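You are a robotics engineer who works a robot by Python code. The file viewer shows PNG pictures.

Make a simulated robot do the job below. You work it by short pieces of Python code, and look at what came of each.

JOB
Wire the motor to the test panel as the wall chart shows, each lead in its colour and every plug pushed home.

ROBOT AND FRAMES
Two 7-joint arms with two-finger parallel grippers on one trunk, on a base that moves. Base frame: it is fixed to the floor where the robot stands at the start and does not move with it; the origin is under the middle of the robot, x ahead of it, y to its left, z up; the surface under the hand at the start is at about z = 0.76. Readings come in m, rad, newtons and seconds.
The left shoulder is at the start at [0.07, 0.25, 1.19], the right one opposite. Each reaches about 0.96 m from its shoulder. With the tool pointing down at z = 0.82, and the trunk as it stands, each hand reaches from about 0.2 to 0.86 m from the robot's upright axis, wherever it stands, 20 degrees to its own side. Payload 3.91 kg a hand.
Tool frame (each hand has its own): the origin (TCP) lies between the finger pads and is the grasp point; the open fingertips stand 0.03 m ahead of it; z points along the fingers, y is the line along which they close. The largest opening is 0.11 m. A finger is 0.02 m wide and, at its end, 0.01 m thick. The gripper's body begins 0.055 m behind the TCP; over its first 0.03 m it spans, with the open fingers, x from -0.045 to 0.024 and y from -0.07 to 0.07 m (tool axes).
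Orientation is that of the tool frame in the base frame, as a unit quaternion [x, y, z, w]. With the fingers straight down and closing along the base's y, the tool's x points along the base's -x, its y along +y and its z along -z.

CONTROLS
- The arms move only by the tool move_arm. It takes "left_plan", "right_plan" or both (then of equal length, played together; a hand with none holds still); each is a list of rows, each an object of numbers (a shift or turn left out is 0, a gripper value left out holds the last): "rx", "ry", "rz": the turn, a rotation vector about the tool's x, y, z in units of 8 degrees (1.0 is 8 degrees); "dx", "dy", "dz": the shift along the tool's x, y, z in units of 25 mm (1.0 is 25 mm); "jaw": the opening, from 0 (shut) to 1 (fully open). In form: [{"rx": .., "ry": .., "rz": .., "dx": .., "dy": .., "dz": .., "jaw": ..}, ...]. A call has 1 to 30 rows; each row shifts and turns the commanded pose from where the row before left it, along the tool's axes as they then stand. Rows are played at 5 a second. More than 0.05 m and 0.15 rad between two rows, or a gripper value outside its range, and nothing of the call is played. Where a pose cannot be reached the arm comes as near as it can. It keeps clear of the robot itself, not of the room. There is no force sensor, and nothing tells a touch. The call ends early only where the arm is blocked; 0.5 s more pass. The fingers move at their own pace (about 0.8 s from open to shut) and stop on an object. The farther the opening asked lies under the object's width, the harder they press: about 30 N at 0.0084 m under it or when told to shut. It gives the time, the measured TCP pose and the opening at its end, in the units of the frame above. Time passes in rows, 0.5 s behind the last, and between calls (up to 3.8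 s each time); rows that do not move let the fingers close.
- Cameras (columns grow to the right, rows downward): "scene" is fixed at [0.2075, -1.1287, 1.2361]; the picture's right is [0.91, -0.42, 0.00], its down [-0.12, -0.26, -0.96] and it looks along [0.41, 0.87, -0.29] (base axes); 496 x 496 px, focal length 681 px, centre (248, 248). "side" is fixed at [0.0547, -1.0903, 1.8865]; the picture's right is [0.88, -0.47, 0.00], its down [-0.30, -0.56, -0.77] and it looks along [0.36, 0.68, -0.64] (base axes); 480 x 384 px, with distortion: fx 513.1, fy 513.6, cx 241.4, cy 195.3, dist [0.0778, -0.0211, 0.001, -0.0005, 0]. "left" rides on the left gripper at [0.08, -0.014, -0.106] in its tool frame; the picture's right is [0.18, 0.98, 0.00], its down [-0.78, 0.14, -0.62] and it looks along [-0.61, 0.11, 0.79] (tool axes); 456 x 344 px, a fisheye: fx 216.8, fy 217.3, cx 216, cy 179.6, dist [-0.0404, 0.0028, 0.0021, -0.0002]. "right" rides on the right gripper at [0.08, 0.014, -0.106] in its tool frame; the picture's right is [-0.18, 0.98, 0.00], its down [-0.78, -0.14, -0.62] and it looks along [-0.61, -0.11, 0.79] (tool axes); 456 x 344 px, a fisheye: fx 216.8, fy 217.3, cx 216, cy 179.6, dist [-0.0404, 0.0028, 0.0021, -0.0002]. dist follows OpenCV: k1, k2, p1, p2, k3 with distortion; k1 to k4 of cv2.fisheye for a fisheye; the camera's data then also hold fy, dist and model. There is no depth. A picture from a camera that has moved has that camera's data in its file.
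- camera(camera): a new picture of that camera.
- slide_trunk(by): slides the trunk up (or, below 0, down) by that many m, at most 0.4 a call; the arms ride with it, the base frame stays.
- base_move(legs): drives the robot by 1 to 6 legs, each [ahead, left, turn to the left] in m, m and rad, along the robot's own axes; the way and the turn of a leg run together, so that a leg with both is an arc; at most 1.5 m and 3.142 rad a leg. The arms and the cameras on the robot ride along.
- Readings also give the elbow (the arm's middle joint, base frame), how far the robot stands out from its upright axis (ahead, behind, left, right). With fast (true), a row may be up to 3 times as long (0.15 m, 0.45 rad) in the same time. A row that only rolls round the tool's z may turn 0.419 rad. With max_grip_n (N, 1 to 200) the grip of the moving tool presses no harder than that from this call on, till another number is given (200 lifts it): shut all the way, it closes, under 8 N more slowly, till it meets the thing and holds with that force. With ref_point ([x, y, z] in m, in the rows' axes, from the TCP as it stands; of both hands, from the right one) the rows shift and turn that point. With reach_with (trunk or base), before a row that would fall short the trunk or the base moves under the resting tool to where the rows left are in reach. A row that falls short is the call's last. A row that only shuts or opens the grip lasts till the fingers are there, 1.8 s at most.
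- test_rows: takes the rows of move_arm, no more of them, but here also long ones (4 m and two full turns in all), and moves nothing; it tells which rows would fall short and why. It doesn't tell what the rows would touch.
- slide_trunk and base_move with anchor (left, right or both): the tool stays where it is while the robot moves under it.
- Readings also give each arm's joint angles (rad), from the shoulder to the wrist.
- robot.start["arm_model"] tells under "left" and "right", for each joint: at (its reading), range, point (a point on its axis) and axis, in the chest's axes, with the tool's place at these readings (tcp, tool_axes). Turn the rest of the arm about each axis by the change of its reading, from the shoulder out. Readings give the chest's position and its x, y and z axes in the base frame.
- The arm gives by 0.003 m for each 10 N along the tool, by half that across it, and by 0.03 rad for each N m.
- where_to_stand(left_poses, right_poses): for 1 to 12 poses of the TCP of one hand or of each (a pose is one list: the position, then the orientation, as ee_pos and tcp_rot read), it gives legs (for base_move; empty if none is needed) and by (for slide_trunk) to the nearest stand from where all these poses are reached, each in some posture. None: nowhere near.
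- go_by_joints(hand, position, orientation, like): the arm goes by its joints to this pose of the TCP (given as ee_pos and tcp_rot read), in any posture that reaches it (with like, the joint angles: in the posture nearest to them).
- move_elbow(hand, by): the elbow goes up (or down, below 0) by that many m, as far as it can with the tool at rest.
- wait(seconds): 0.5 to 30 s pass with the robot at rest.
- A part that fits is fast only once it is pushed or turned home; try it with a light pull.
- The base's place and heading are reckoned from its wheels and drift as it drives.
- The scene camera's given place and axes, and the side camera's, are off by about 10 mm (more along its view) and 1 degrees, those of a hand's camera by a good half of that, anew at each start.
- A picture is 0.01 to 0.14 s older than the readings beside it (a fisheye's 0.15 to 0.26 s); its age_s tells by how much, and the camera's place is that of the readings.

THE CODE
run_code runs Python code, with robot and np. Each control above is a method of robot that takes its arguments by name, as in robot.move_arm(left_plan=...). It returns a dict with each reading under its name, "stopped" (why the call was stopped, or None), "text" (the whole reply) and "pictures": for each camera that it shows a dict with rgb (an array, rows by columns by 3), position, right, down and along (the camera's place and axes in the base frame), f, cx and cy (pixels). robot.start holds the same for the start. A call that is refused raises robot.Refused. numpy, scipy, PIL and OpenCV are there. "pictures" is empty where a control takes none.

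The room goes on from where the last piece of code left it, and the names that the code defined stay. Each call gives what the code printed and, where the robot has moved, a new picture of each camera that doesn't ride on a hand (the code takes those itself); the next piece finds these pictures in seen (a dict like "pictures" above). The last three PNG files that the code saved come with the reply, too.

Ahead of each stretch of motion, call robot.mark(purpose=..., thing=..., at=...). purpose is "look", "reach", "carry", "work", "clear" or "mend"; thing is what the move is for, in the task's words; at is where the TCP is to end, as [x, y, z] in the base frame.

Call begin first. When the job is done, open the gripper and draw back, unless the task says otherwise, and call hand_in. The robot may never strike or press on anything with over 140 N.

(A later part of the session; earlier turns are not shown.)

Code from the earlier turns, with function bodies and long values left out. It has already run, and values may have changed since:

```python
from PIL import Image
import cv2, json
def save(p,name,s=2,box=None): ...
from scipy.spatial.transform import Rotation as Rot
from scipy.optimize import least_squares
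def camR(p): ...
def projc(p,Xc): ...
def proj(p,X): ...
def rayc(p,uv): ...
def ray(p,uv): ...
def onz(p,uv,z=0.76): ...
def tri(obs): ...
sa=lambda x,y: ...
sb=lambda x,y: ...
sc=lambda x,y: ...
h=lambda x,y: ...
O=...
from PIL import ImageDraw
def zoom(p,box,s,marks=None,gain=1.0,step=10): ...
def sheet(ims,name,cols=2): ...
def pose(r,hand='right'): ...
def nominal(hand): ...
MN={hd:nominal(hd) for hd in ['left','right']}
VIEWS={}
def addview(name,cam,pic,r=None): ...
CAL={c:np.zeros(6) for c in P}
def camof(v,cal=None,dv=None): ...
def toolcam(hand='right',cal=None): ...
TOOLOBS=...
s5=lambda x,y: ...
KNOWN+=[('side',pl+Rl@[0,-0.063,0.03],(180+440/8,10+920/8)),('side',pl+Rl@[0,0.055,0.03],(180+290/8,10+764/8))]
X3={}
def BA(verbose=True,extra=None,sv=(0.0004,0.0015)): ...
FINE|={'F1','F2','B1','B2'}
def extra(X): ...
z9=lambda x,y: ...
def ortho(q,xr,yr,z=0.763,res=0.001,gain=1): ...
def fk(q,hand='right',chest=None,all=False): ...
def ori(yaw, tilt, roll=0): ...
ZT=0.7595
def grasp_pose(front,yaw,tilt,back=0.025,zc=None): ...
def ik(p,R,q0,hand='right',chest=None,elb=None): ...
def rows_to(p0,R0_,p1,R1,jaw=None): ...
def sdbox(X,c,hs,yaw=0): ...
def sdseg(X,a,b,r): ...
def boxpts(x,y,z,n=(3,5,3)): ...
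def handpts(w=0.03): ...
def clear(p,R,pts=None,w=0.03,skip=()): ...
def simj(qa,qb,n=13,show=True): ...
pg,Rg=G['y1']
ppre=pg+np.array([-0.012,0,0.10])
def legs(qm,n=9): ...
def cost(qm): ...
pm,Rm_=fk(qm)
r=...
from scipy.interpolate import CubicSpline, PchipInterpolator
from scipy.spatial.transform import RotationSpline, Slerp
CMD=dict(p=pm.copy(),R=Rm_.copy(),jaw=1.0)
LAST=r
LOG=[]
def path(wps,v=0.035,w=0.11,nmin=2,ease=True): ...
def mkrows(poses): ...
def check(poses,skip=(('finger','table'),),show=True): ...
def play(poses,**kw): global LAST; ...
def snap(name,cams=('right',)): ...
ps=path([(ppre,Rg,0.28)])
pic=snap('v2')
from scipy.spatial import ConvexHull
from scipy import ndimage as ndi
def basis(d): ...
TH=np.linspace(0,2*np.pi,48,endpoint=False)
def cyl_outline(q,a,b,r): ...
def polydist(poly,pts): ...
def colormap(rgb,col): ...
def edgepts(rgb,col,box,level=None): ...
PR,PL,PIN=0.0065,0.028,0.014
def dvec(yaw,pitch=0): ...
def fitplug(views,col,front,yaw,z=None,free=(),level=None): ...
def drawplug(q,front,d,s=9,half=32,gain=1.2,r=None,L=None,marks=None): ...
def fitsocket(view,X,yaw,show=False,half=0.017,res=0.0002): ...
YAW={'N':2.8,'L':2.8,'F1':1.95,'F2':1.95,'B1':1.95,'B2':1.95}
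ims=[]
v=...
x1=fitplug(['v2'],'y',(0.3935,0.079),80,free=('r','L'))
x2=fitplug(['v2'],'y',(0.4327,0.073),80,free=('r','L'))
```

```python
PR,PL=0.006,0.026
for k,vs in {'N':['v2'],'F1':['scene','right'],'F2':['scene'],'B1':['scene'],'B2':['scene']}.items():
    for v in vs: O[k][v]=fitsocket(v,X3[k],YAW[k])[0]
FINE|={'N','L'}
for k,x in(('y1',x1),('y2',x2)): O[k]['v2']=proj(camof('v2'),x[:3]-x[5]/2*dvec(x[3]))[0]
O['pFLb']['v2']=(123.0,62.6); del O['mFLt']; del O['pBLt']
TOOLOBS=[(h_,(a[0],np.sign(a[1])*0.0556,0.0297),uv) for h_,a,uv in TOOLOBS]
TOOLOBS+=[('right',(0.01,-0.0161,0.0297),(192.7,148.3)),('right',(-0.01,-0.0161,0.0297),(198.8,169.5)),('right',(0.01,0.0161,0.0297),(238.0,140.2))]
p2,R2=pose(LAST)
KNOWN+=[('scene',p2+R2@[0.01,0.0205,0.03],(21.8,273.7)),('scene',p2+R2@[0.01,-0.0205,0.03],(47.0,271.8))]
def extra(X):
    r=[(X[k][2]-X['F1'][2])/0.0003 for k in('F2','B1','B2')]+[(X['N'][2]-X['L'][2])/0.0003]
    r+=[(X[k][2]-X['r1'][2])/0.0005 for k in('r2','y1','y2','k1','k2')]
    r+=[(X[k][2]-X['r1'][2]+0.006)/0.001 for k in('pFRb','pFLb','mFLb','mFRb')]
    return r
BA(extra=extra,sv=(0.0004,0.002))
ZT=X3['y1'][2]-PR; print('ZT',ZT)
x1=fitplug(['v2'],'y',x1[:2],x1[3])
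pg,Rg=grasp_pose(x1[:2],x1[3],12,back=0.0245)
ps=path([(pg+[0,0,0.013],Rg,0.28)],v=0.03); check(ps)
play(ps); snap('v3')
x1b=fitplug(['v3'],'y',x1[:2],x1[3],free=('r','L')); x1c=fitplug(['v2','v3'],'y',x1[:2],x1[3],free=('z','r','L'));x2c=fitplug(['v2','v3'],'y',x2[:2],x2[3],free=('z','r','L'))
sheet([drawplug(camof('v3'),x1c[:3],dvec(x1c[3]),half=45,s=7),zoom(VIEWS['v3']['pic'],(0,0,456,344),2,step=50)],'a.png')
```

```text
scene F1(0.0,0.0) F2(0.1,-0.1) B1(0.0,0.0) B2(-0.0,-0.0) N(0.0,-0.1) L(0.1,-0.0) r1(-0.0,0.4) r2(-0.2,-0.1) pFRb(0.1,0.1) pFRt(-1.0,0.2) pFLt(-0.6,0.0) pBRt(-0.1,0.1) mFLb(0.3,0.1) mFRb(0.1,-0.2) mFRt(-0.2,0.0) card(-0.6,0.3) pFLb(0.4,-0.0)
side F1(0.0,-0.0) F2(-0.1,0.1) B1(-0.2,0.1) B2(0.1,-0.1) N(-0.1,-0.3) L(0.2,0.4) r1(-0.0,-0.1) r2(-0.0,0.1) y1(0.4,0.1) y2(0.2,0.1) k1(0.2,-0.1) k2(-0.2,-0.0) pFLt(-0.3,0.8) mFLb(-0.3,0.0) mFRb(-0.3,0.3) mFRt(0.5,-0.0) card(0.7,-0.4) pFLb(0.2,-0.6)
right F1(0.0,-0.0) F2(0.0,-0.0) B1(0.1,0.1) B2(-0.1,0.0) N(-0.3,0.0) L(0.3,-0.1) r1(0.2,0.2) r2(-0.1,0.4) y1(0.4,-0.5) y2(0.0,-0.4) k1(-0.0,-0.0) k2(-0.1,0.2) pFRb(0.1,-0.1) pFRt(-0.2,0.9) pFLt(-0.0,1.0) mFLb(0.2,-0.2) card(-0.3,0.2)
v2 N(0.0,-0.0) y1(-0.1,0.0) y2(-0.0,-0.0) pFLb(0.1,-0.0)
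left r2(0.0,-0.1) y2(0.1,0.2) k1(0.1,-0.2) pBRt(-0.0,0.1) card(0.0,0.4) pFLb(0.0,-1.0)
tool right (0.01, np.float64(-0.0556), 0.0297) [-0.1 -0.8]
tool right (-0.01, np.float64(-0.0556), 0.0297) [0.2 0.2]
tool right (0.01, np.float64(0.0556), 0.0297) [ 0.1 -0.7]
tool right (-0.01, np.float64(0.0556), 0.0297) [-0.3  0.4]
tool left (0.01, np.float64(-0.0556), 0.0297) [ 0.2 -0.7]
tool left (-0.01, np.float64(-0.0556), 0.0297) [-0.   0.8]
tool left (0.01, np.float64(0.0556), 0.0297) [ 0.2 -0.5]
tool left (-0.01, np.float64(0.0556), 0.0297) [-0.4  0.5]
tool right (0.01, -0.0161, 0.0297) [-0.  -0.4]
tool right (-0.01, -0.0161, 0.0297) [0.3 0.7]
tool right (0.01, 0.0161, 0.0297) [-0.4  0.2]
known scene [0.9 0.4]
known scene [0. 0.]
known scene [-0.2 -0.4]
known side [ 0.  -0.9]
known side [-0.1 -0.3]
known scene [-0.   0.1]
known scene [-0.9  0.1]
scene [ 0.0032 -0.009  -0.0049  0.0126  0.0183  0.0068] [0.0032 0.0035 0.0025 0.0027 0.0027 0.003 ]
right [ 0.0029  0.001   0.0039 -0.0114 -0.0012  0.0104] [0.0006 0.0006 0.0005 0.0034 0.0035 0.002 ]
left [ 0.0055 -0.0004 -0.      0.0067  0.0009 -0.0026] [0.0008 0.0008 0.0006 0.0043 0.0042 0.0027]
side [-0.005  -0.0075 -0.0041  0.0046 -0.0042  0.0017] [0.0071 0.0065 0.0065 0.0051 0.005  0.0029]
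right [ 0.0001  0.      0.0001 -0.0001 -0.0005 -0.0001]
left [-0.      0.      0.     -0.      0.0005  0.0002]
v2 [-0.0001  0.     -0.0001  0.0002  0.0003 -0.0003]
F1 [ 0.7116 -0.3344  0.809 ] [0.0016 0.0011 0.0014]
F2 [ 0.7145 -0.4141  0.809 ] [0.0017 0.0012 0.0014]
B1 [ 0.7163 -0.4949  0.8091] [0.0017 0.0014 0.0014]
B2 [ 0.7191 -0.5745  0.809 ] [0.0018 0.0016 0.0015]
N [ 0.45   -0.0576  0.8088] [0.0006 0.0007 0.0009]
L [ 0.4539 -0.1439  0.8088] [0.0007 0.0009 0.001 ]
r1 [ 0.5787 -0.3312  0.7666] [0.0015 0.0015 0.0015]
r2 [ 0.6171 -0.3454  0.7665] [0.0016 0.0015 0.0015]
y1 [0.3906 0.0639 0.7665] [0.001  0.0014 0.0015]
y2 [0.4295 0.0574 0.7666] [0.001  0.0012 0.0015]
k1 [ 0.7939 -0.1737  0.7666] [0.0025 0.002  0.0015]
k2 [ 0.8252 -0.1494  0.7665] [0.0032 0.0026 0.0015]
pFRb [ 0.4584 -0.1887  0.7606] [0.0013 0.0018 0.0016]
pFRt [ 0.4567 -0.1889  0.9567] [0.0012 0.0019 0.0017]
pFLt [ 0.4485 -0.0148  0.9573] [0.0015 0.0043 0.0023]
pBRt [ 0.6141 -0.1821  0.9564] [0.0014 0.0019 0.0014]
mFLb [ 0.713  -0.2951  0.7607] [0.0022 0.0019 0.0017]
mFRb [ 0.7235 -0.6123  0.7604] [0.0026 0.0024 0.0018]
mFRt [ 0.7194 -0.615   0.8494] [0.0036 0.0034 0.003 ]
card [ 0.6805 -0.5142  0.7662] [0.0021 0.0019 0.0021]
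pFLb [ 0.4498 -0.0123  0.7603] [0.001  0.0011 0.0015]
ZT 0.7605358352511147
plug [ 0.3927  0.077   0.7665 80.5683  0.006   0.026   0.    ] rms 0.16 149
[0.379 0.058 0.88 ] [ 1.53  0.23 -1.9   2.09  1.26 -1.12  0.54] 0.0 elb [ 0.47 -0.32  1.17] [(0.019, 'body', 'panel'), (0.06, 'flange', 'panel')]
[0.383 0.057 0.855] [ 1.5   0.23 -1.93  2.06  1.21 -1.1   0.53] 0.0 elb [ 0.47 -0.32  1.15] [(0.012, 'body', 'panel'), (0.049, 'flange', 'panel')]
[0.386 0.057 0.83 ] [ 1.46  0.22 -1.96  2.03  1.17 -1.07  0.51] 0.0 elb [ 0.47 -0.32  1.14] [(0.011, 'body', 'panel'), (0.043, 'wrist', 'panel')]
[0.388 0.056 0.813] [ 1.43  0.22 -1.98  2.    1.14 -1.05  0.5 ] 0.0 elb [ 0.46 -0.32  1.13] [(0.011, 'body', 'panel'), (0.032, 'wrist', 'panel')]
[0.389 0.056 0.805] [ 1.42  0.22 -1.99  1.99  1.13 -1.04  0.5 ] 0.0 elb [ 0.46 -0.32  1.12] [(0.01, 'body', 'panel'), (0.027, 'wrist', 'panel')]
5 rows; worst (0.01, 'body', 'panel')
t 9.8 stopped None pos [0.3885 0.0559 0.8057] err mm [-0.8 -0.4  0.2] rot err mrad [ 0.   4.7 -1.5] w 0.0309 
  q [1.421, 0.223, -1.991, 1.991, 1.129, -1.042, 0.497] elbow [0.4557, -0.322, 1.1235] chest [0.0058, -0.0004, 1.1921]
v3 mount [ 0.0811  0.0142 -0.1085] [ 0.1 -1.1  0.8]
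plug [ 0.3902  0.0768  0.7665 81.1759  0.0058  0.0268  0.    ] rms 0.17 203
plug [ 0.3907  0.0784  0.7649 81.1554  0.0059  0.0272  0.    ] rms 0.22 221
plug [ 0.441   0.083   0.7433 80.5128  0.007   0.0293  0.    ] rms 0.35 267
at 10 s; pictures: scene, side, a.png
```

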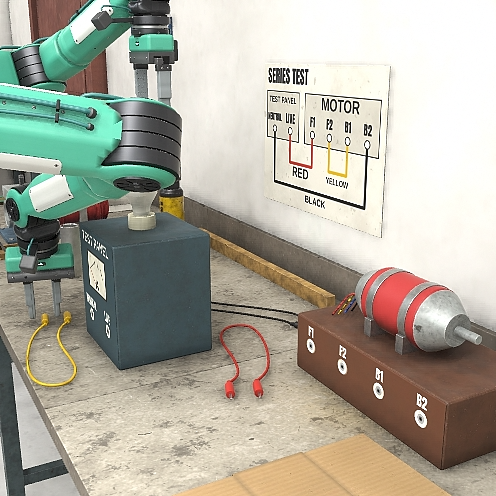

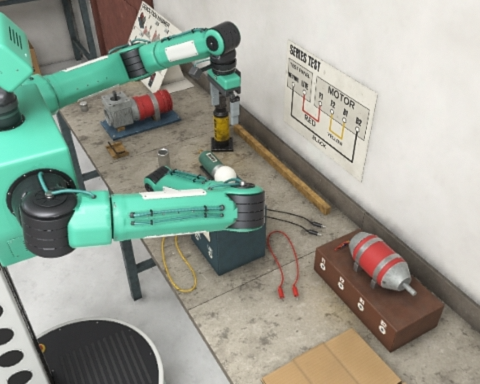

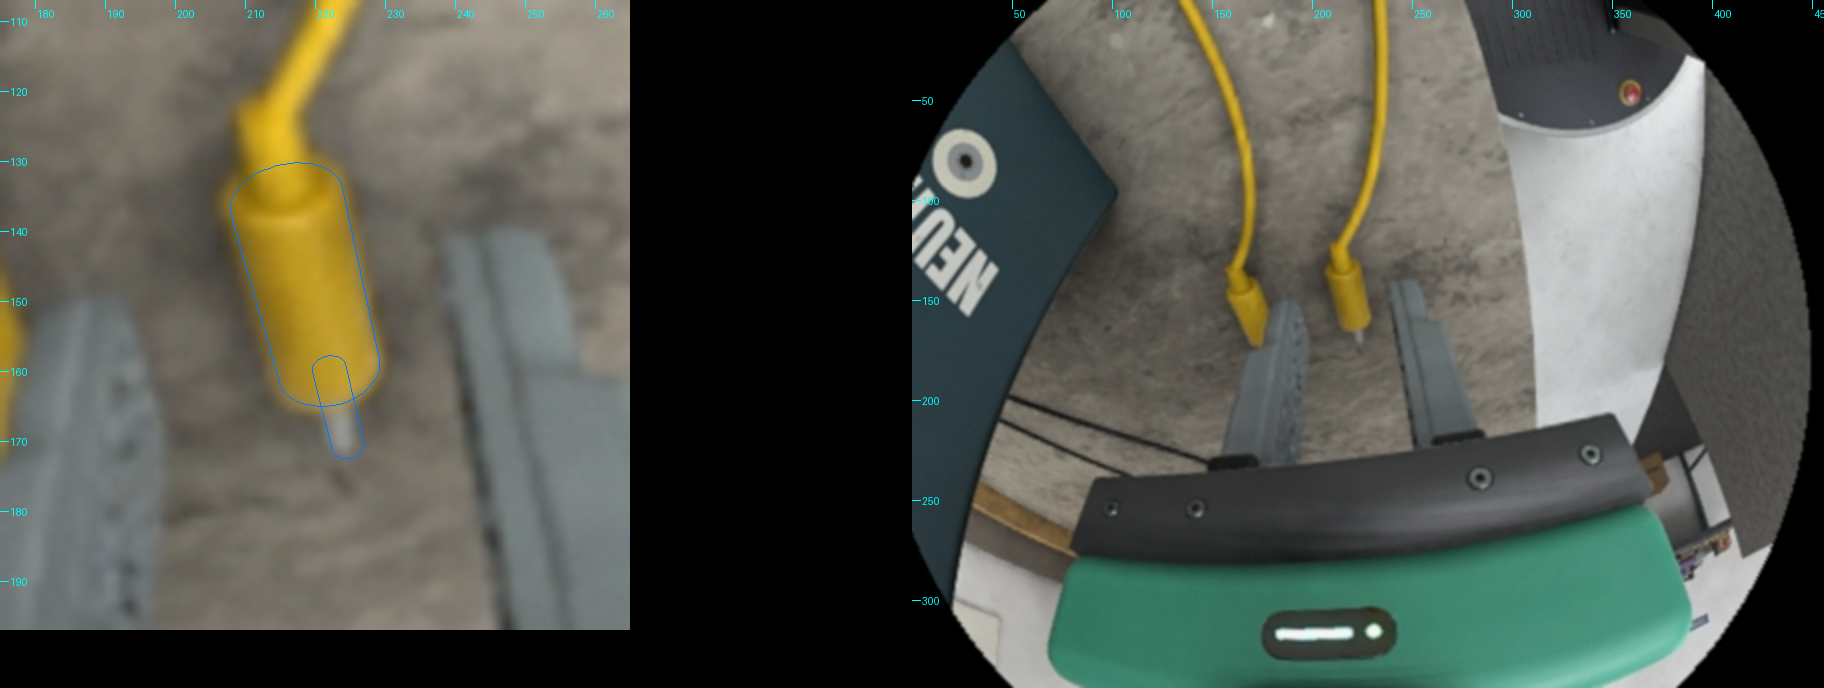

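```python
# fuse reading, command and the picture's own data for a view's pose
def fuse(name,cmd,r,wc=0.5):
    v=VIEWS[name]; p,R=pose(r); pic=v['pic']
    Rc=camR(pic)@MNT[1].T
    v['p']=(1-wc)*p+wc*cmd['p']; v['R']=Rot.from_matrix(np.array([R,Rc,cmd['R']])).mean(weights=[1,1,0.5]).as_matrix(); v['cmd']=dict(cmd); v['r']=r
MNT=(MN['right'][0],MN['right'][1]@Rot.from_rotvec([-0.0003,-0.0014,0.0006]).as_matrix())
fuse('v2',*LOG[0]); fuse('v3',*LOG[1])
def snap(name,cams=('right',),wc=0.5):
    for c in cams:
        pic=robot.camera(camera=c)['pictures'][c]; nm=name if c=='right' else name+'_'+c
        addview(nm,c,pic,LAST)
        if c=='right': fuse(name,CMD,LAST,wc)
uv,X,info,im=fitsocket('v3',X3['N'],2.8,True); print(uv,X,info); O['N']['v3']=uv
O['y1']['v3']=proj(camof('v3'),(lambda x:x[:3]-x[5]/2*dvec(x[3]))(fitplug(['v3'],'y',x1b[:2],81,free=('r','L'))))[0]
FINE|={'y1'}
O['y1'].pop('right');O['y1'].pop('side')
BA(extra=extra,sv=(0.0005,0.002))
sheet([im,zoom(VIEWS['v3']['pic'],(80,70,130,120),8,marks=proj(camof('v3'),X3['pFLb']))],'a.png')
```

```text
[26.7456 81.044 ] [ 0.4499 -0.0562  0.806 ] (np.float64(10.85), np.float64(0.01), 72, 0.02)
plug [ 0.3906  0.0768  0.7665 81.2014  0.0058  0.0268  0.    ] rms 0.17 202
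scene F1(-0.0,0.0) F2(0.1,-0.1) B1(0.1,0.0) B2(-0.0,-0.0) N(0.0,-0.1) L(0.1,0.0) r1(0.0,0.4) r2(-0.1,-0.0) pFRb(0.1,0.2) pFRt(-1.0,0.2) pFLt(-0.6,0.0) pBRt(-0.2,0.1) mFLb(0.2,0.1) mFRb(0.1,-0.3) mFRt(-0.2,0.0) card(-0.6,0.3) pFLb(0.4,0.1)
side F1(0.0,-0.0) F2(-0.1,0.1) B1(-0.2,0.1) B2(0.1,-0.1) N(-0.1,-0.3) L(0.2,0.4) r1(-0.1,-0.1) r2(-0.0,0.1) y2(0.2,0.1) k1(0.2,-0.1) k2(-0.2,-0.0) pFLt(-0.3,0.7) mFLb(-0.2,0.1) mFRb(-0.3,0.4) mFRt(0.5,-0.0) card(0.7,-0.4) pFLb(0.3,-0.6)
right F1(0.0,-0.0) F2(0.0,-0.1) B1(0.1,0.1) B2(-0.1,0.0) N(-0.3,0.0) L(0.3,-0.2) r1(0.2,0.1) r2(-0.0,0.4) y2(-0.1,-0.4) k1(-0.1,-0.0) k2(-0.1,0.2) pFRb(0.2,-0.1) pFRt(-0.2,0.9) pFLt(-0.1,1.0) mFLb(0.1,-0.2) card(-0.2,0.2)
v2 N(0.2,0.1) y1(0.1,-0.1) y2(-0.1,-0.1) pFLb(0.0,-0.0)
v3 N(-0.1,-0.1) y1(-0.0,0.1)
left r2(-0.0,-0.1) y2(0.4,0.2) k1(0.1,-0.2) pBRt(-0.1,0.2) card(-0.1,0.4) pFLb(0.2,-1.0)
tool right (0.01, np.float64(-0.0556), 0.0297) [-0.  -0.8]
tool right (-0.01, np.float64(-0.0556), 0.0297) [0.2 0.2]
tool right (0.01, np.float64(0.0556), 0.0297) [ 0.1 -0.7]
tool right (-0.01, np.float64(0.0556), 0.0297) [-0.4  0.4]
tool left (0.01, np.float64(-0.0556), 0.0297) [ 0.2 -0.6]
tool left (-0.01, np.float64(-0.0556), 0.0297) [-0.   0.9]
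tool left (0.01, np.float64(0.0556), 0.0297) [ 0.2 -0.6]
tool left (-0.01, np.float64(0.0556), 0.0297) [-0.4  0.4]
tool right (0.01, -0.0161, 0.0297) [ 0.  -0.4]
tool right (-0.01, -0.0161, 0.0297) [0.3 0.7]
tool right (0.01, 0.0161, 0.0297) [-0.4  0.2]
known scene [0.9 0.4]
known scene [-0. -0.]
known scene [-0.2 -0.5]
known side [-0.  -0.8]
known side [-0.1 -0.1]
known scene [ 0.2 -0.2]
known scene [-0.8 -0.3]
scene [ 0.0014 -0.0118 -0.003   0.0111  0.0194  0.0082] [0.0031 0.0033 0.0025 0.0026 0.0026 0.003 ]
right [ 0.0028  0.0009  0.0038 -0.0102 -0.0005  0.0106] [0.0006 0.0006 0.0005 0.0033 0.0034 0.0021]
left [ 0.0056 -0.0007  0.0001  0.0058  0.0029 -0.0017] [0.0008 0.0008 0.0006 0.0043 0.0042 0.0027]
side [-0.0051 -0.0107 -0.0014  0.0043 -0.0051  0.0023] [0.0071 0.0067 0.0065 0.0052 0.0051 0.003 ]
right [ 0.0002  0.      0.0001 -0.0007 -0.0002 -0.0002]
left [-0.      0.0001  0.      0.0002  0.0005  0.0001]
v2 [-0.0007  0.0004 -0.0004  0.0006  0.0013  0.0004]
v3 [ 0.0006 -0.0004  0.0007 -0.0002 -0.0005 -0.0005]
F1 [ 0.7126 -0.3343  0.8073] [0.0016 0.0011 0.0013]
F2 [ 0.7154 -0.4144  0.8073] [0.0016 0.0012 0.0013]
B1 [ 0.7173 -0.4954  0.8073] [0.0017 0.0013 0.0014]
B2 [ 0.7201 -0.5754  0.8072] [0.0018 0.0015 0.0014]
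N [ 0.4499 -0.0566  0.8074] [0.0006 0.0006 0.0008]
L [ 0.4538 -0.1432  0.8075] [0.0007 0.0009 0.0009]
r1 [ 0.5791 -0.331   0.7646] [0.0015 0.0016 0.0013]
r2 [ 0.6176 -0.3453  0.7646] [0.0016 0.0015 0.0013]
y1 [0.3899 0.0656 0.7645] [0.0005 0.0011 0.0013]
y2 [0.4292 0.059  0.7647] [0.001  0.0012 0.0014]
k1 [ 0.795  -0.1731  0.7646] [0.0024 0.002  0.0014]
k2 [ 0.8264 -0.1486  0.7646] [0.0031 0.0026 0.0014]
pFRb [ 0.4583 -0.1879  0.7588] [0.0013 0.0019 0.0015]
pFRt [ 0.4568 -0.1885  0.9562] [0.0012 0.0019 0.0017]
pFLt [ 0.4487 -0.0137  0.9566] [0.0015 0.0043 0.0023]
pBRt [ 0.6146 -0.1819  0.9556] [0.0013 0.0019 0.0014]
mFLb [ 0.714  -0.295   0.7588] [0.0021 0.0019 0.0015]
mFRb [ 0.7244 -0.6134  0.7585] [0.0025 0.0024 0.0016]
mFRt [ 0.7204 -0.6161  0.8479] [0.0036 0.0034 0.003 ]
card [ 0.6813 -0.5147  0.7642] [0.0021 0.0019 0.002 ]
pFLb [ 0.4498 -0.0112  0.7585] [0.001  0.0011 0.0014]
at 10 s; pictures: a.png
```

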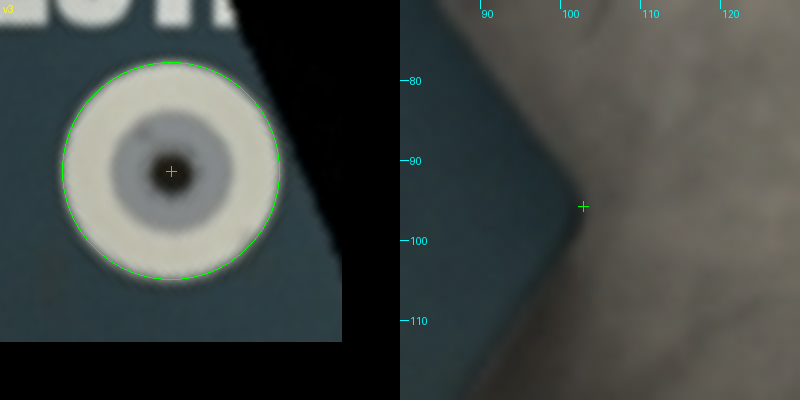

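```python
def bias(name):
    v=VIEWS[name]; return v['p']+v.get('dv',np.zeros(6))[:3]-v['cmd']['p']
ZT=0.7586
x1=fitplug(['v3'],'y',x1b[:2],81)
pg,Rg=grasp_pose(x1[:2],x1[3],12,back=0.0245,zc=ZT+0.0003); pg=pg-bias('v3'); print(pg,bias('v3'))
play(path([(pg,Rg,0.24)],v=0.01,nmin=2,ease=False)); snap('v4',('right','scene'))
x1d=fitplug(['v4'],'y',x1[:2],81,free=('z',))
sheet([drawplug(camof('v4'),x1d[:3],dvec(x1d[3]),half=45,s=7),zoom(VIEWS['v4_scene']['pic'],(15,290,85,350),10)],'a.png')
```

```text
plug [ 0.3918  0.0786  0.7646 81.1683  0.006   0.026   0.    ] rms 0.28 203
[0.3884 0.0585 0.7895] [ 0.0002 -0.0006  0.0008]
t 10.5 stopped None pos [0.3885 0.0583 0.7923] err mm [ 0.1 -0.2  2.8] rot err mrad [-3.   3.8 -2.1] w 0.0262 
  q [1.395, 0.211, -2.005, 1.965, 1.108, -1.031, 0.487] elbow [0.4555, -0.3157, 1.1145] chest [0.0056, -0.0004, 1.1922]
plug [ 0.3913  0.0766  0.764  80.781   0.006   0.026   0.    ] rms 0.26 214
at 11 s; pictures: scene, side, a.png
```

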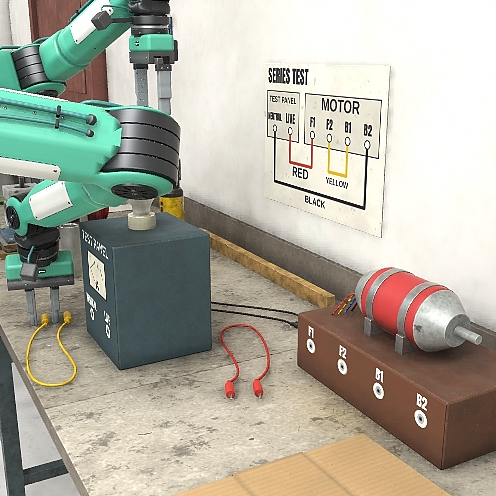

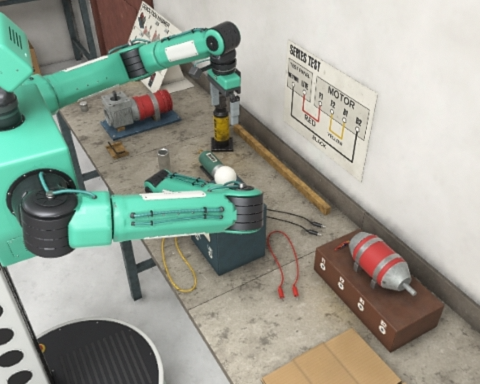

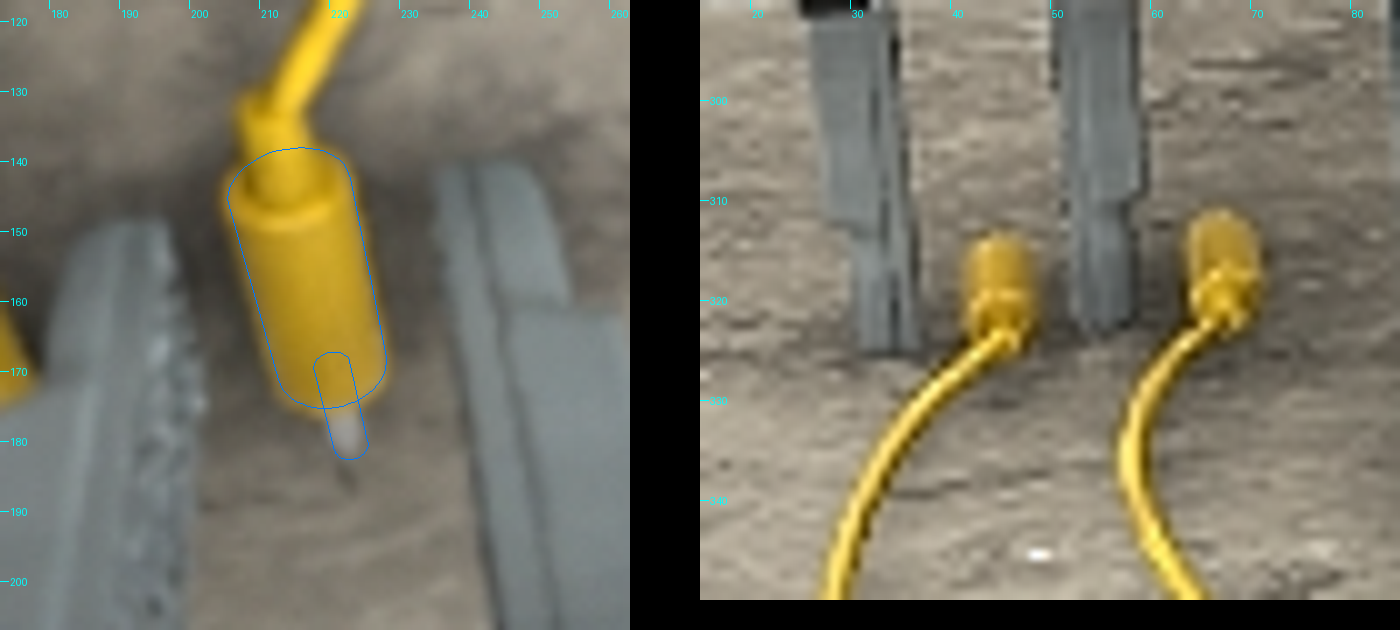

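```python
ZT=0.7602
fuse('v4',CMD,LAST,0.0)
x1d=fitplug(['v4'],'y',x1[:2],81,free=('z',)); 
pg2,Rg=grasp_pose(x1d[:2],81,12,back=0.0245,zc=ZT+0.0006); print(pg2,CMD['p'])
play([(pg2,Rg,0.2),(pg2,Rg,0.0)]); snap('v5',('right','scene'))
print(LAST['text'])
sheet([zoom(VIEWS['v5']['pic'],(175,115,265,205),7,gain=1.2),zoom(VIEWS['v5_scene']['pic'],(15,290,85,350),10)],'a.png')
```

```text
plug [ 0.3913  0.0764  0.7655 80.7814  0.006   0.026   0.    ] rms 0.25 213
[0.388  0.0557 0.7922] [0.3884 0.0585 0.7895]
t 11.2 stopped None pos [0.3864 0.056  0.7936] err mm [-1.6  0.3  1.4] rot err mrad [-3.   3.9  0.8] w 0.0114 
  q [1.398, 0.218, -2.005, 1.974, 1.107, -1.031, 0.489] elbow [0.4569, -0.3168, 1.1156] chest [0.0057, -0.0004, 1.1921]
time_s: 11.2
left_ee_pos: [0.6063, 0.051, 1.1588]
left_tcp_rot: [-0.002, 1.0, 0.0, -0.001]
left_grip_width: 0.11
left_joint angles: [1.557, 0.307, -1.124, 1.506, 1.524, -2.012, 1.187]
left_elbow: [0.457, 0.3528, 1.1943]
right_ee_pos: [0.3864, 0.056, 0.7936]
right_tcp_rot: [-0.646, 0.756, 0.068, 0.077]
right_grip_width: 0.0114
right_joint angles: [1.398, 0.218, -2.005, 1.974, 1.107, -1.031, 0.489]
right_elbow: [0.4569, -0.3168, 1.1156]
right joints allow a turn about the tool's z of: [3.665, -4.014]
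trunk travel left (down, up): [-0.625, 0.315]
robot x, y, heading: [0.0016, 0.0001, 0.002]
stands out: [0.659, 0.29, 0.436, 0.393]
chest position: [0.0057, -0.0004, 1.1921]
chest axes: [[1.0, 0.0, -0.0042], [0.0, 1.0, -0.0002], [0.0042, 0.0002, 1.0]]
at 11 s; pictures: scene, side, a.png
```

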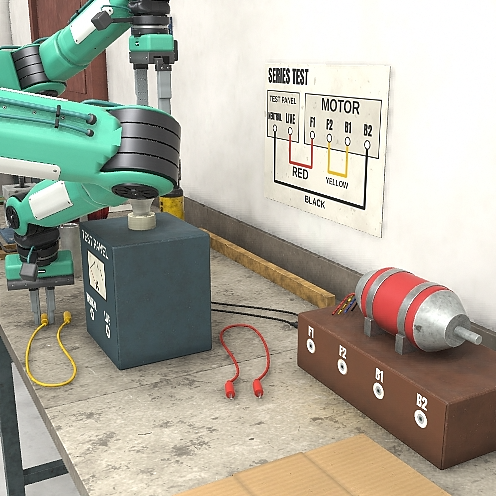

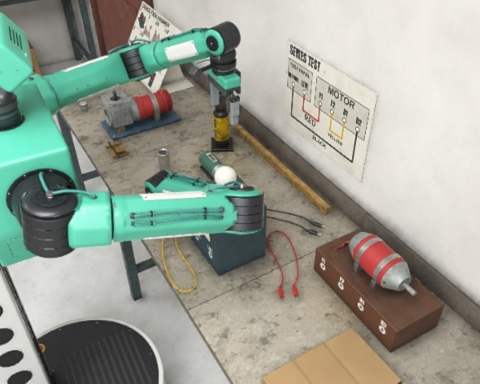

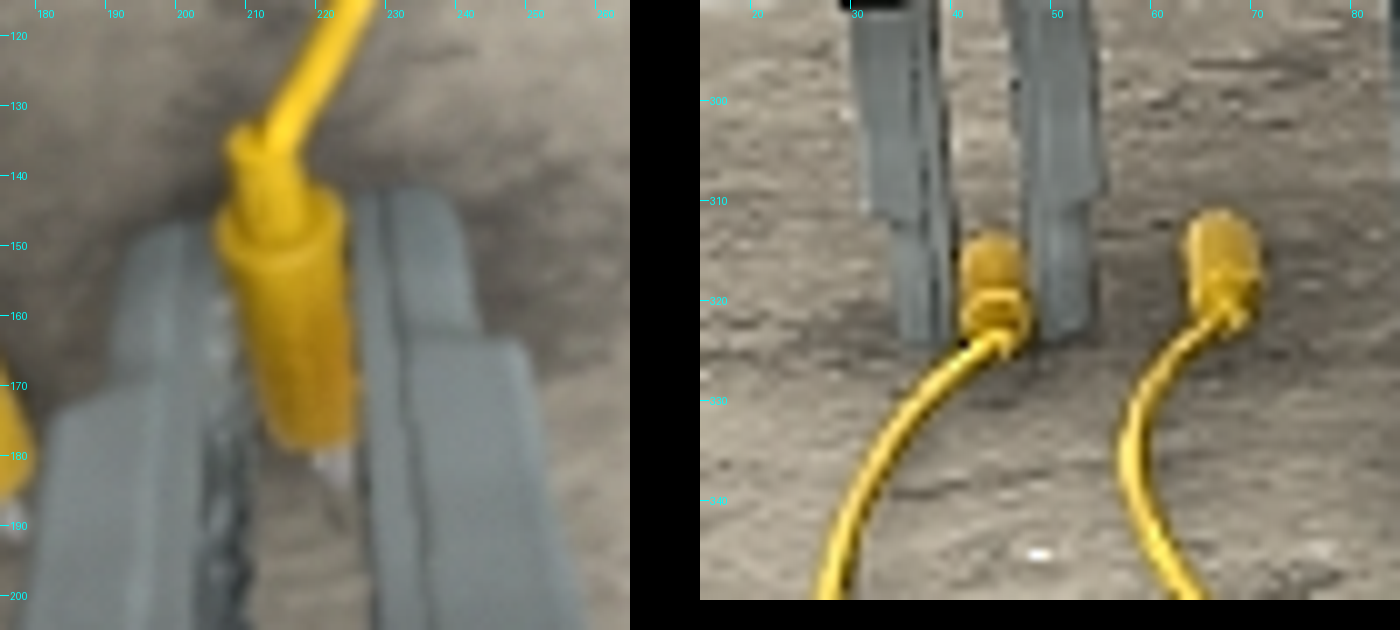

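```python
pB1,RB1=grasp_pose(X3['B1'],1.95,12,zc=0.8025)
robot.mark(purpose='carry',thing='yellow lead, first plug, to socket B1',at=[float(v) for v in pB1])
A=np.array
ps=path([(A([0.378,0.05,0.84]),ori(81,12),0),(A([0.365,-0.02,0.885]),ori(78,12),0),(A([0.37,-0.2,0.90]),ori(55,12),0),(A([0.41,-0.45,0.94]),ori(20,12),0),(A([0.46,-0.74,0.99]),ori(0,12),0)],v=0.04)
check(ps,show=False); print(robot.test_rows(right_plan=mkrows(ps))['text'])
play(ps); snap('v6')
save(VIEWS['v6']['pic'],'r.png',2)
```

```text
24 rows; worst (0.01, 'body', 'panel')
every row is in reach
t 17.2 stopped None pos [ 0.4596 -0.7403  0.9886] err mm [-0.4 -0.3 -1.4] rot err mrad [ 0.4  1.2 -4. ] w 0.0114 
  q [1.817, 1.658, -1.822, 1.471, 1.587, -1.354, -0.185] elbow [0.0575, -0.6506, 1.1811] chest [0.0032, -0.0024, 1.188]
at 17 s; pictures: scene, side, r.png
```

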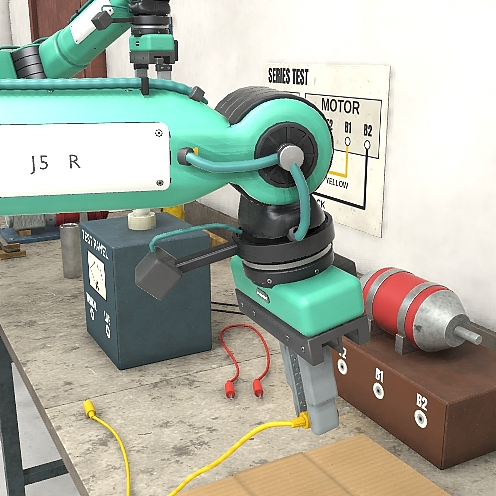

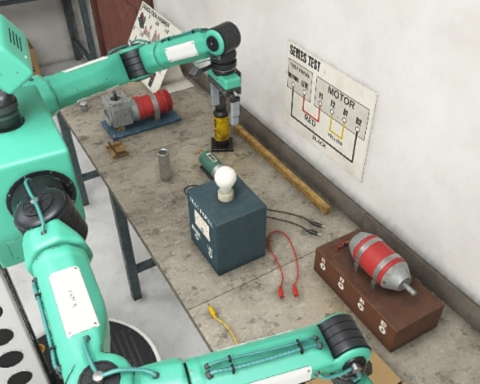

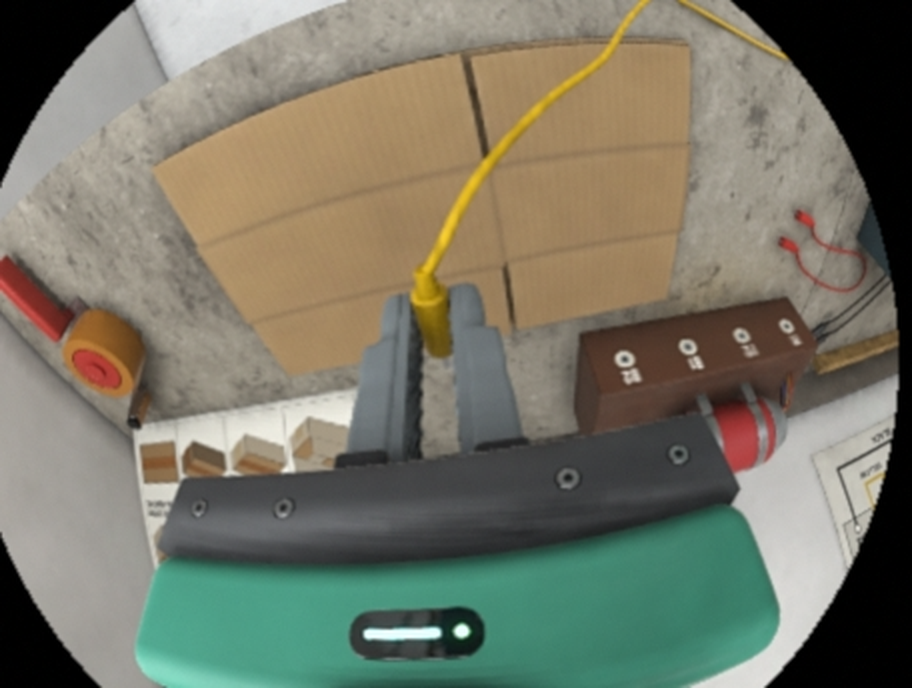

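```python
addview('v6_scene','scene',seen['scene']); addview('v6_side','side',seen['side'])
def inhand0(tilt,back=0.0245,h=0.0047):
    R=ori(0,tilt); return np.array([0.01,0,0.03])+R.T@[back,0,h], R.T@[1,0,0.]
f_t,d_t=inhand0(12); print(f_t,d_t)
v=VIEWS['v6']; p,R=v['p'],v['R']
fing=np.array([[a,b,0.03] for a in(.01,-.01) for b in(-.0163,-.0063,0.0063)])
tq=toolcam(); tq['rgb']=v['pic']['rgb']; tq5=dict(tq); tq5['rgb']=VIEWS['v5']['pic']['rgb']
sheet([drawplug(camof('v6_scene'),p+R@f_t,R@d_t,half=35,s=10,gain=1,marks=proj(camof('v6_scene'),fing@R.T+p)),drawplug(tq,f_t,d_t,half=35,s=10),drawplug(tq5,f_t,d_t,half=35,s=10),zoom(v['pic'],(295,145,410,200),6)],'a.png')
for k in('F1','F2','B1','B2'):
    uv,X,info,im=fitsocket('v6',X3[k],1.95); print(k,uv,X-X3[k],info)
print(onz(camof('v6_scene'),(89,406),0.766),onz(camof('v6_side'),(212,311),0.766))
```

```text
[-0.0149  0.      0.0305] [-0.9781  0.      0.2079]
F1 [393.3439 163.1498] [-0.0001  0.0035  0.003 ] (np.float64(11.65), np.float64(0.74), 72, 0.13)
F2 [370.8745 167.8456] [-0.0001  0.0033  0.0023] (np.float64(11.48), np.float64(0.61), 72, 0.15)
B1 [344.0274 173.4828] [-0.0001  0.0033  0.0031] (np.float64(11.33), np.float64(0.31), 72, 0.08)
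B2 [312.446  179.6301] [-0.0001  0.0029  0.003 ] (np.float64(11.24), np.float64(0.21), 72, 0.1)
[ 0.3848 -0.2901  0.766 ] [ 0.3837 -0.2965  0.766 ]
at 17 s; pictures: a.png
```

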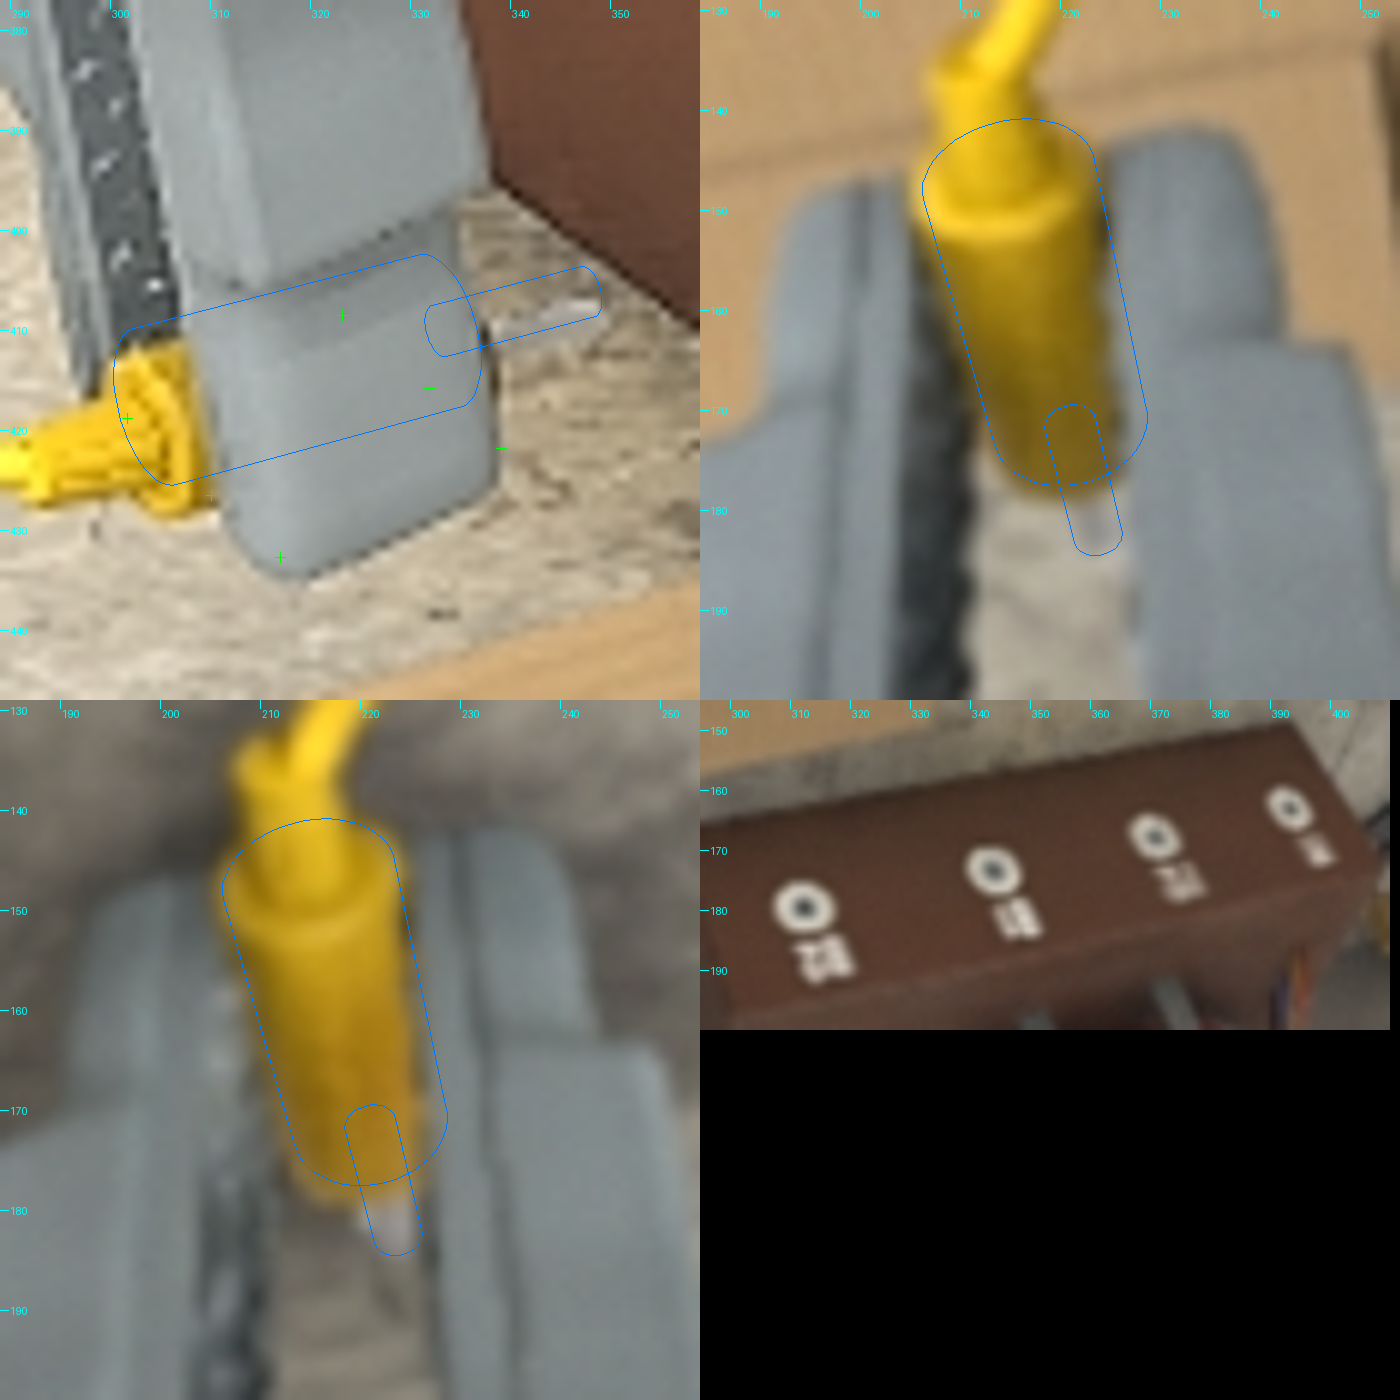

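```python
for k in('F1','F2','B1','B2'): O[k]['v6']=fitsocket('v6',X3[k],1.95)[0]
def extra(X):
    r=[(X[k][2]-X['F1'][2])/0.0002 for k in('F2','B1','B2')]+[(X['N'][2]-X['L'][2])/0.0003]
    r+=[(X[k][2]-0.7662)/0.0007 for k in('r1','r2','y1','y2','k1','k2')]
    r+=[(X[k][2]-0.7602)/0.001 for k in('pFRb','pFLb','mFLb','mFRb')]
    r+=list((X['F2']-(2*X['F1']+X['B2'])/3)/0.0003)+list((X['B1']-(X['F1']+2*X['B2'])/3)/0.0003)
    return r
KNOWN+=[('scene',p+R@[0,-0.0163,0.03],proj(camof('scene'),p+R@[0,-0.0163,0.03])[0]+[0.6,2.6])]
BA(extra=extra,sv=(0.0008,0.0025),verbose=False)
for k in YAW: print(k,X3[k])
print(CAL,{k:v.get('dv') for k,v in VIEWS.items() if 'dv' in v})
def myaw(): d=X3['F1']-X3['B2']; return np.degrees(np.arctan2(-d[0],d[1]))
print(myaw())
def ins_pose(sock,yaw,f_t,tilt,gap):
    """TCP pose with the plug's front face 'gap' before the socket"""
    R=ori(yaw,tilt); return sock-gap*dvec(yaw)-R@f_t,R
f_t=np.array([-0.0152,-0.0003,0.0305])
p1,R1=ins_pose(X3['B1'],myaw(),f_t,12,0.044)
ps=path([(A([0.56,-0.56,0.89]),R1,0),(p1,R1,0)],v=0.04); check(ps,show=False)
play(ps); snap('v7',('right','scene','side'))
save(VIEWS['v7']['pic'],'r.png',2.5)
```

```text
N [ 0.4496 -0.0567  0.8084]
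L [ 0.4536 -0.1432  0.8084]
F1 [ 0.7111 -0.3339  0.809 ]
F2 [ 0.7137 -0.4139  0.809 ]
B1 [ 0.7161 -0.4941  0.809 ]
B2 [ 0.7187 -0.574   0.809 ]
{'scene': array([ 0.0046, -0.0078, -0.004 ,  0.0112,  0.0171,  0.0074]), 'right': array([ 0.0024,  0.0012,  0.0036, -0.0078, -0.0027,  0.0094]), 'left': array([ 0.0055, -0.0005, -0.0001,  0.0072,  0.0016, -0.0021]), 'side': array([-0.0018, -0.0071, -0.0032,  0.0034, -0.0063,  0.0025])} {'right': array([ 0.0006,  0.0005,  0.0005,  0.0004, -0.0011,  0.0005]), 'left': array([-0.0002,  0.0001,  0.0001,  0.0001,  0.0009,  0.0003]), 'v2': array([-0.0007,  0.0005, -0.0007,  0.0001,  0.0009,  0.0009]), 'v3': array([ 0.0007, -0.0006,  0.0011,  0.0003, -0.0003, -0.001 ]), 'v6': array([ 0.    , -0.0003, -0.0003, -0.0009,  0.0008, -0.0011])}
1.8185822677087846
11 rows; worst (0.051, 'finger', 'mbox')
t 19.8 stopped None pos [ 0.6522 -0.4968  0.8349] err mm [ 1.3 -1.  -0.8] rot err mrad [-1.9  5.1  4.3] w 0.0114 
  q [1.576, 1.044, -2.037, 1.398, 1.58, -0.92, 0.34] elbow [0.2884, -0.5858, 1.184] chest [0.0047, -0.0028, 1.1911]
at 20 s; pictures: scene, side, r.png
```

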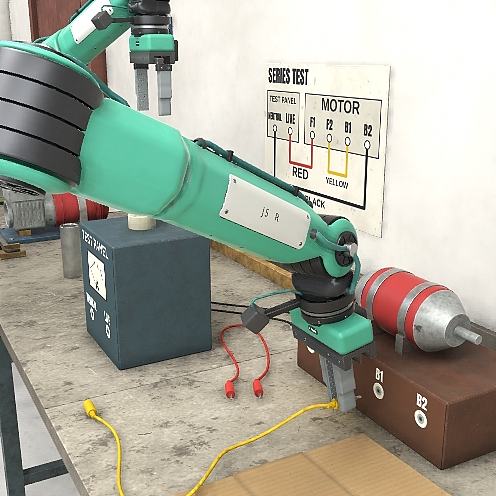

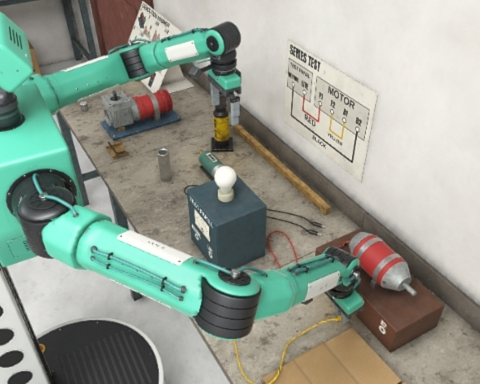

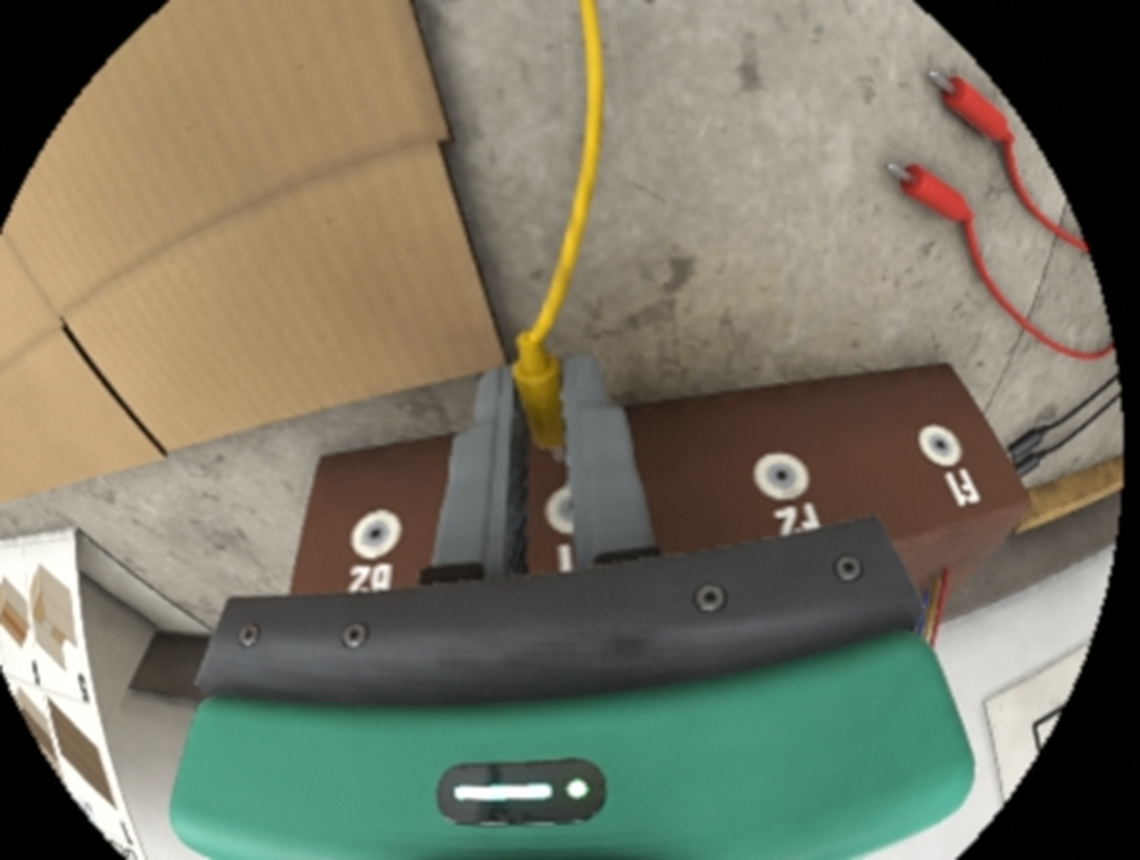

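```python
ims=[]
for k in('F1','F2','B2'):
    uv,X,info,im=fitsocket('v7',X3[k],1.9,True); print(k,uv,X-X3[k],info); O[k]['v7']=uv; ims.append(im)
xr={}
for k,fr in(('r1',(0.5746,-0.3426)),('r2',(0.612,-0.357))):
    x=fitplug(['v7'],'r',fr,-110,free=('r','L')); xr[k]=x; O[k]['v7']=proj(camof('v7'),x[:3]-x[5]/2*dvec(x[3]))[0]
    ims.append(drawplug(camof('v7'),x[:3],dvec(x[3]),half=24,s=7,r=x[4],L=x[5]))
_e=extra
def extra2(X): return _e(X)+[(np.linalg.norm(X['F1']-X['B2'])-0.24)/0.0003]
BA(extra=extra2,sv=(0.0008,0.0025),verbose=False)
for k in YAW: print(k,X3[k])
print(CAL,{k:v.get('dv') for k,v in VIEWS.items() if 'dv' in v},myaw())
def truepose(name):
    v=VIEWS[name]; dv=v.get('dv',np.zeros(6)); return v['p']+dv[:3],Rot.from_rotvec(dv[3:]).as_matrix()@v['R']
p,R=truepose('v7'); print('front rel socket',p+R@f_t-X3['B1'],'dir',R@d_t)
sheet(ims,'b.png',3)
sheet([drawplug(camof('v7_scene'),p+R@f_t,R@d_t,half=35,s=10,gain=1,marks=proj(camof('v7_scene'),np.vstack([fing@R.T+p,X3['B1']]))),drawplug(camof('v7'),p+R@f_t,R@d_t,half=50,s=7,marks=proj(camof('v7'),X3['B1']))],'a.png')
```

```text
F1 [376.1832 178.044 ] [-0.      0.0015  0.0004] (np.float64(10.89), np.float64(0.08), 72, 0.04)
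F2 [312.6959 190.2879] [-0.      0.0012  0.0004] (np.float64(10.81), np.float64(0.04), 72, 0.04)
B2 [150.2626 213.6114] [-0.      0.001   0.0011] (np.float64(10.81), np.float64(0.03), 72, 0.07)
plug [   0.5742   -0.3408    0.7662 -109.9373    0.0063    0.0254    0.    ] rms 0.2 138
plug [   0.6121   -0.3552    0.7662 -109.7088    0.0062    0.026     0.    ] rms 0.18 139
N [ 0.4496 -0.0565  0.8084]
L [ 0.4537 -0.1429  0.8085]
F1 [ 0.7109 -0.3336  0.8093]
F2 [ 0.7136 -0.4134  0.8093]
B1 [ 0.7161 -0.4936  0.8093]
B2 [ 0.7187 -0.5734  0.8093]
{'scene': array([ 0.0054, -0.0073, -0.0048,  0.0119,  0.0165,  0.0067]), 'right': array([ 0.0023,  0.001 ,  0.0037, -0.008 , -0.0019,  0.0099]), 'left': array([ 0.0055, -0.0006, -0.    ,  0.0071,  0.0022, -0.002 ]), 'side': array([-0.0009, -0.0065, -0.0035,  0.0032, -0.0068,  0.0022])} {'right': array([ 0.0006,  0.0006,  0.0006,  0.0001, -0.0012,  0.001 ]), 'left': array([-0.0002,  0.0001,  0.0001,  0.0002,  0.0009,  0.0003]), 'v2': array([-0.0006,  0.0005, -0.0006,  0.0002,  0.0008,  0.0009]), 'v3': array([ 0.0007, -0.0006,  0.0012,  0.0002, -0.0004, -0.0008]), 'v6': array([ 0.    , -0.0001, -0.0003, -0.001 ,  0.0007, -0.0006]), 'v7': array([ 0.0001, -0.0005, -0.0005,  0.0006,  0.0001, -0.0012])} 1.8643873343943047
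front rel socket [-0.0432 -0.0028 -0.0013] dir [ 0.9994  0.0337 -0.0035]
at 20 s; pictures: b.png, a.png
```

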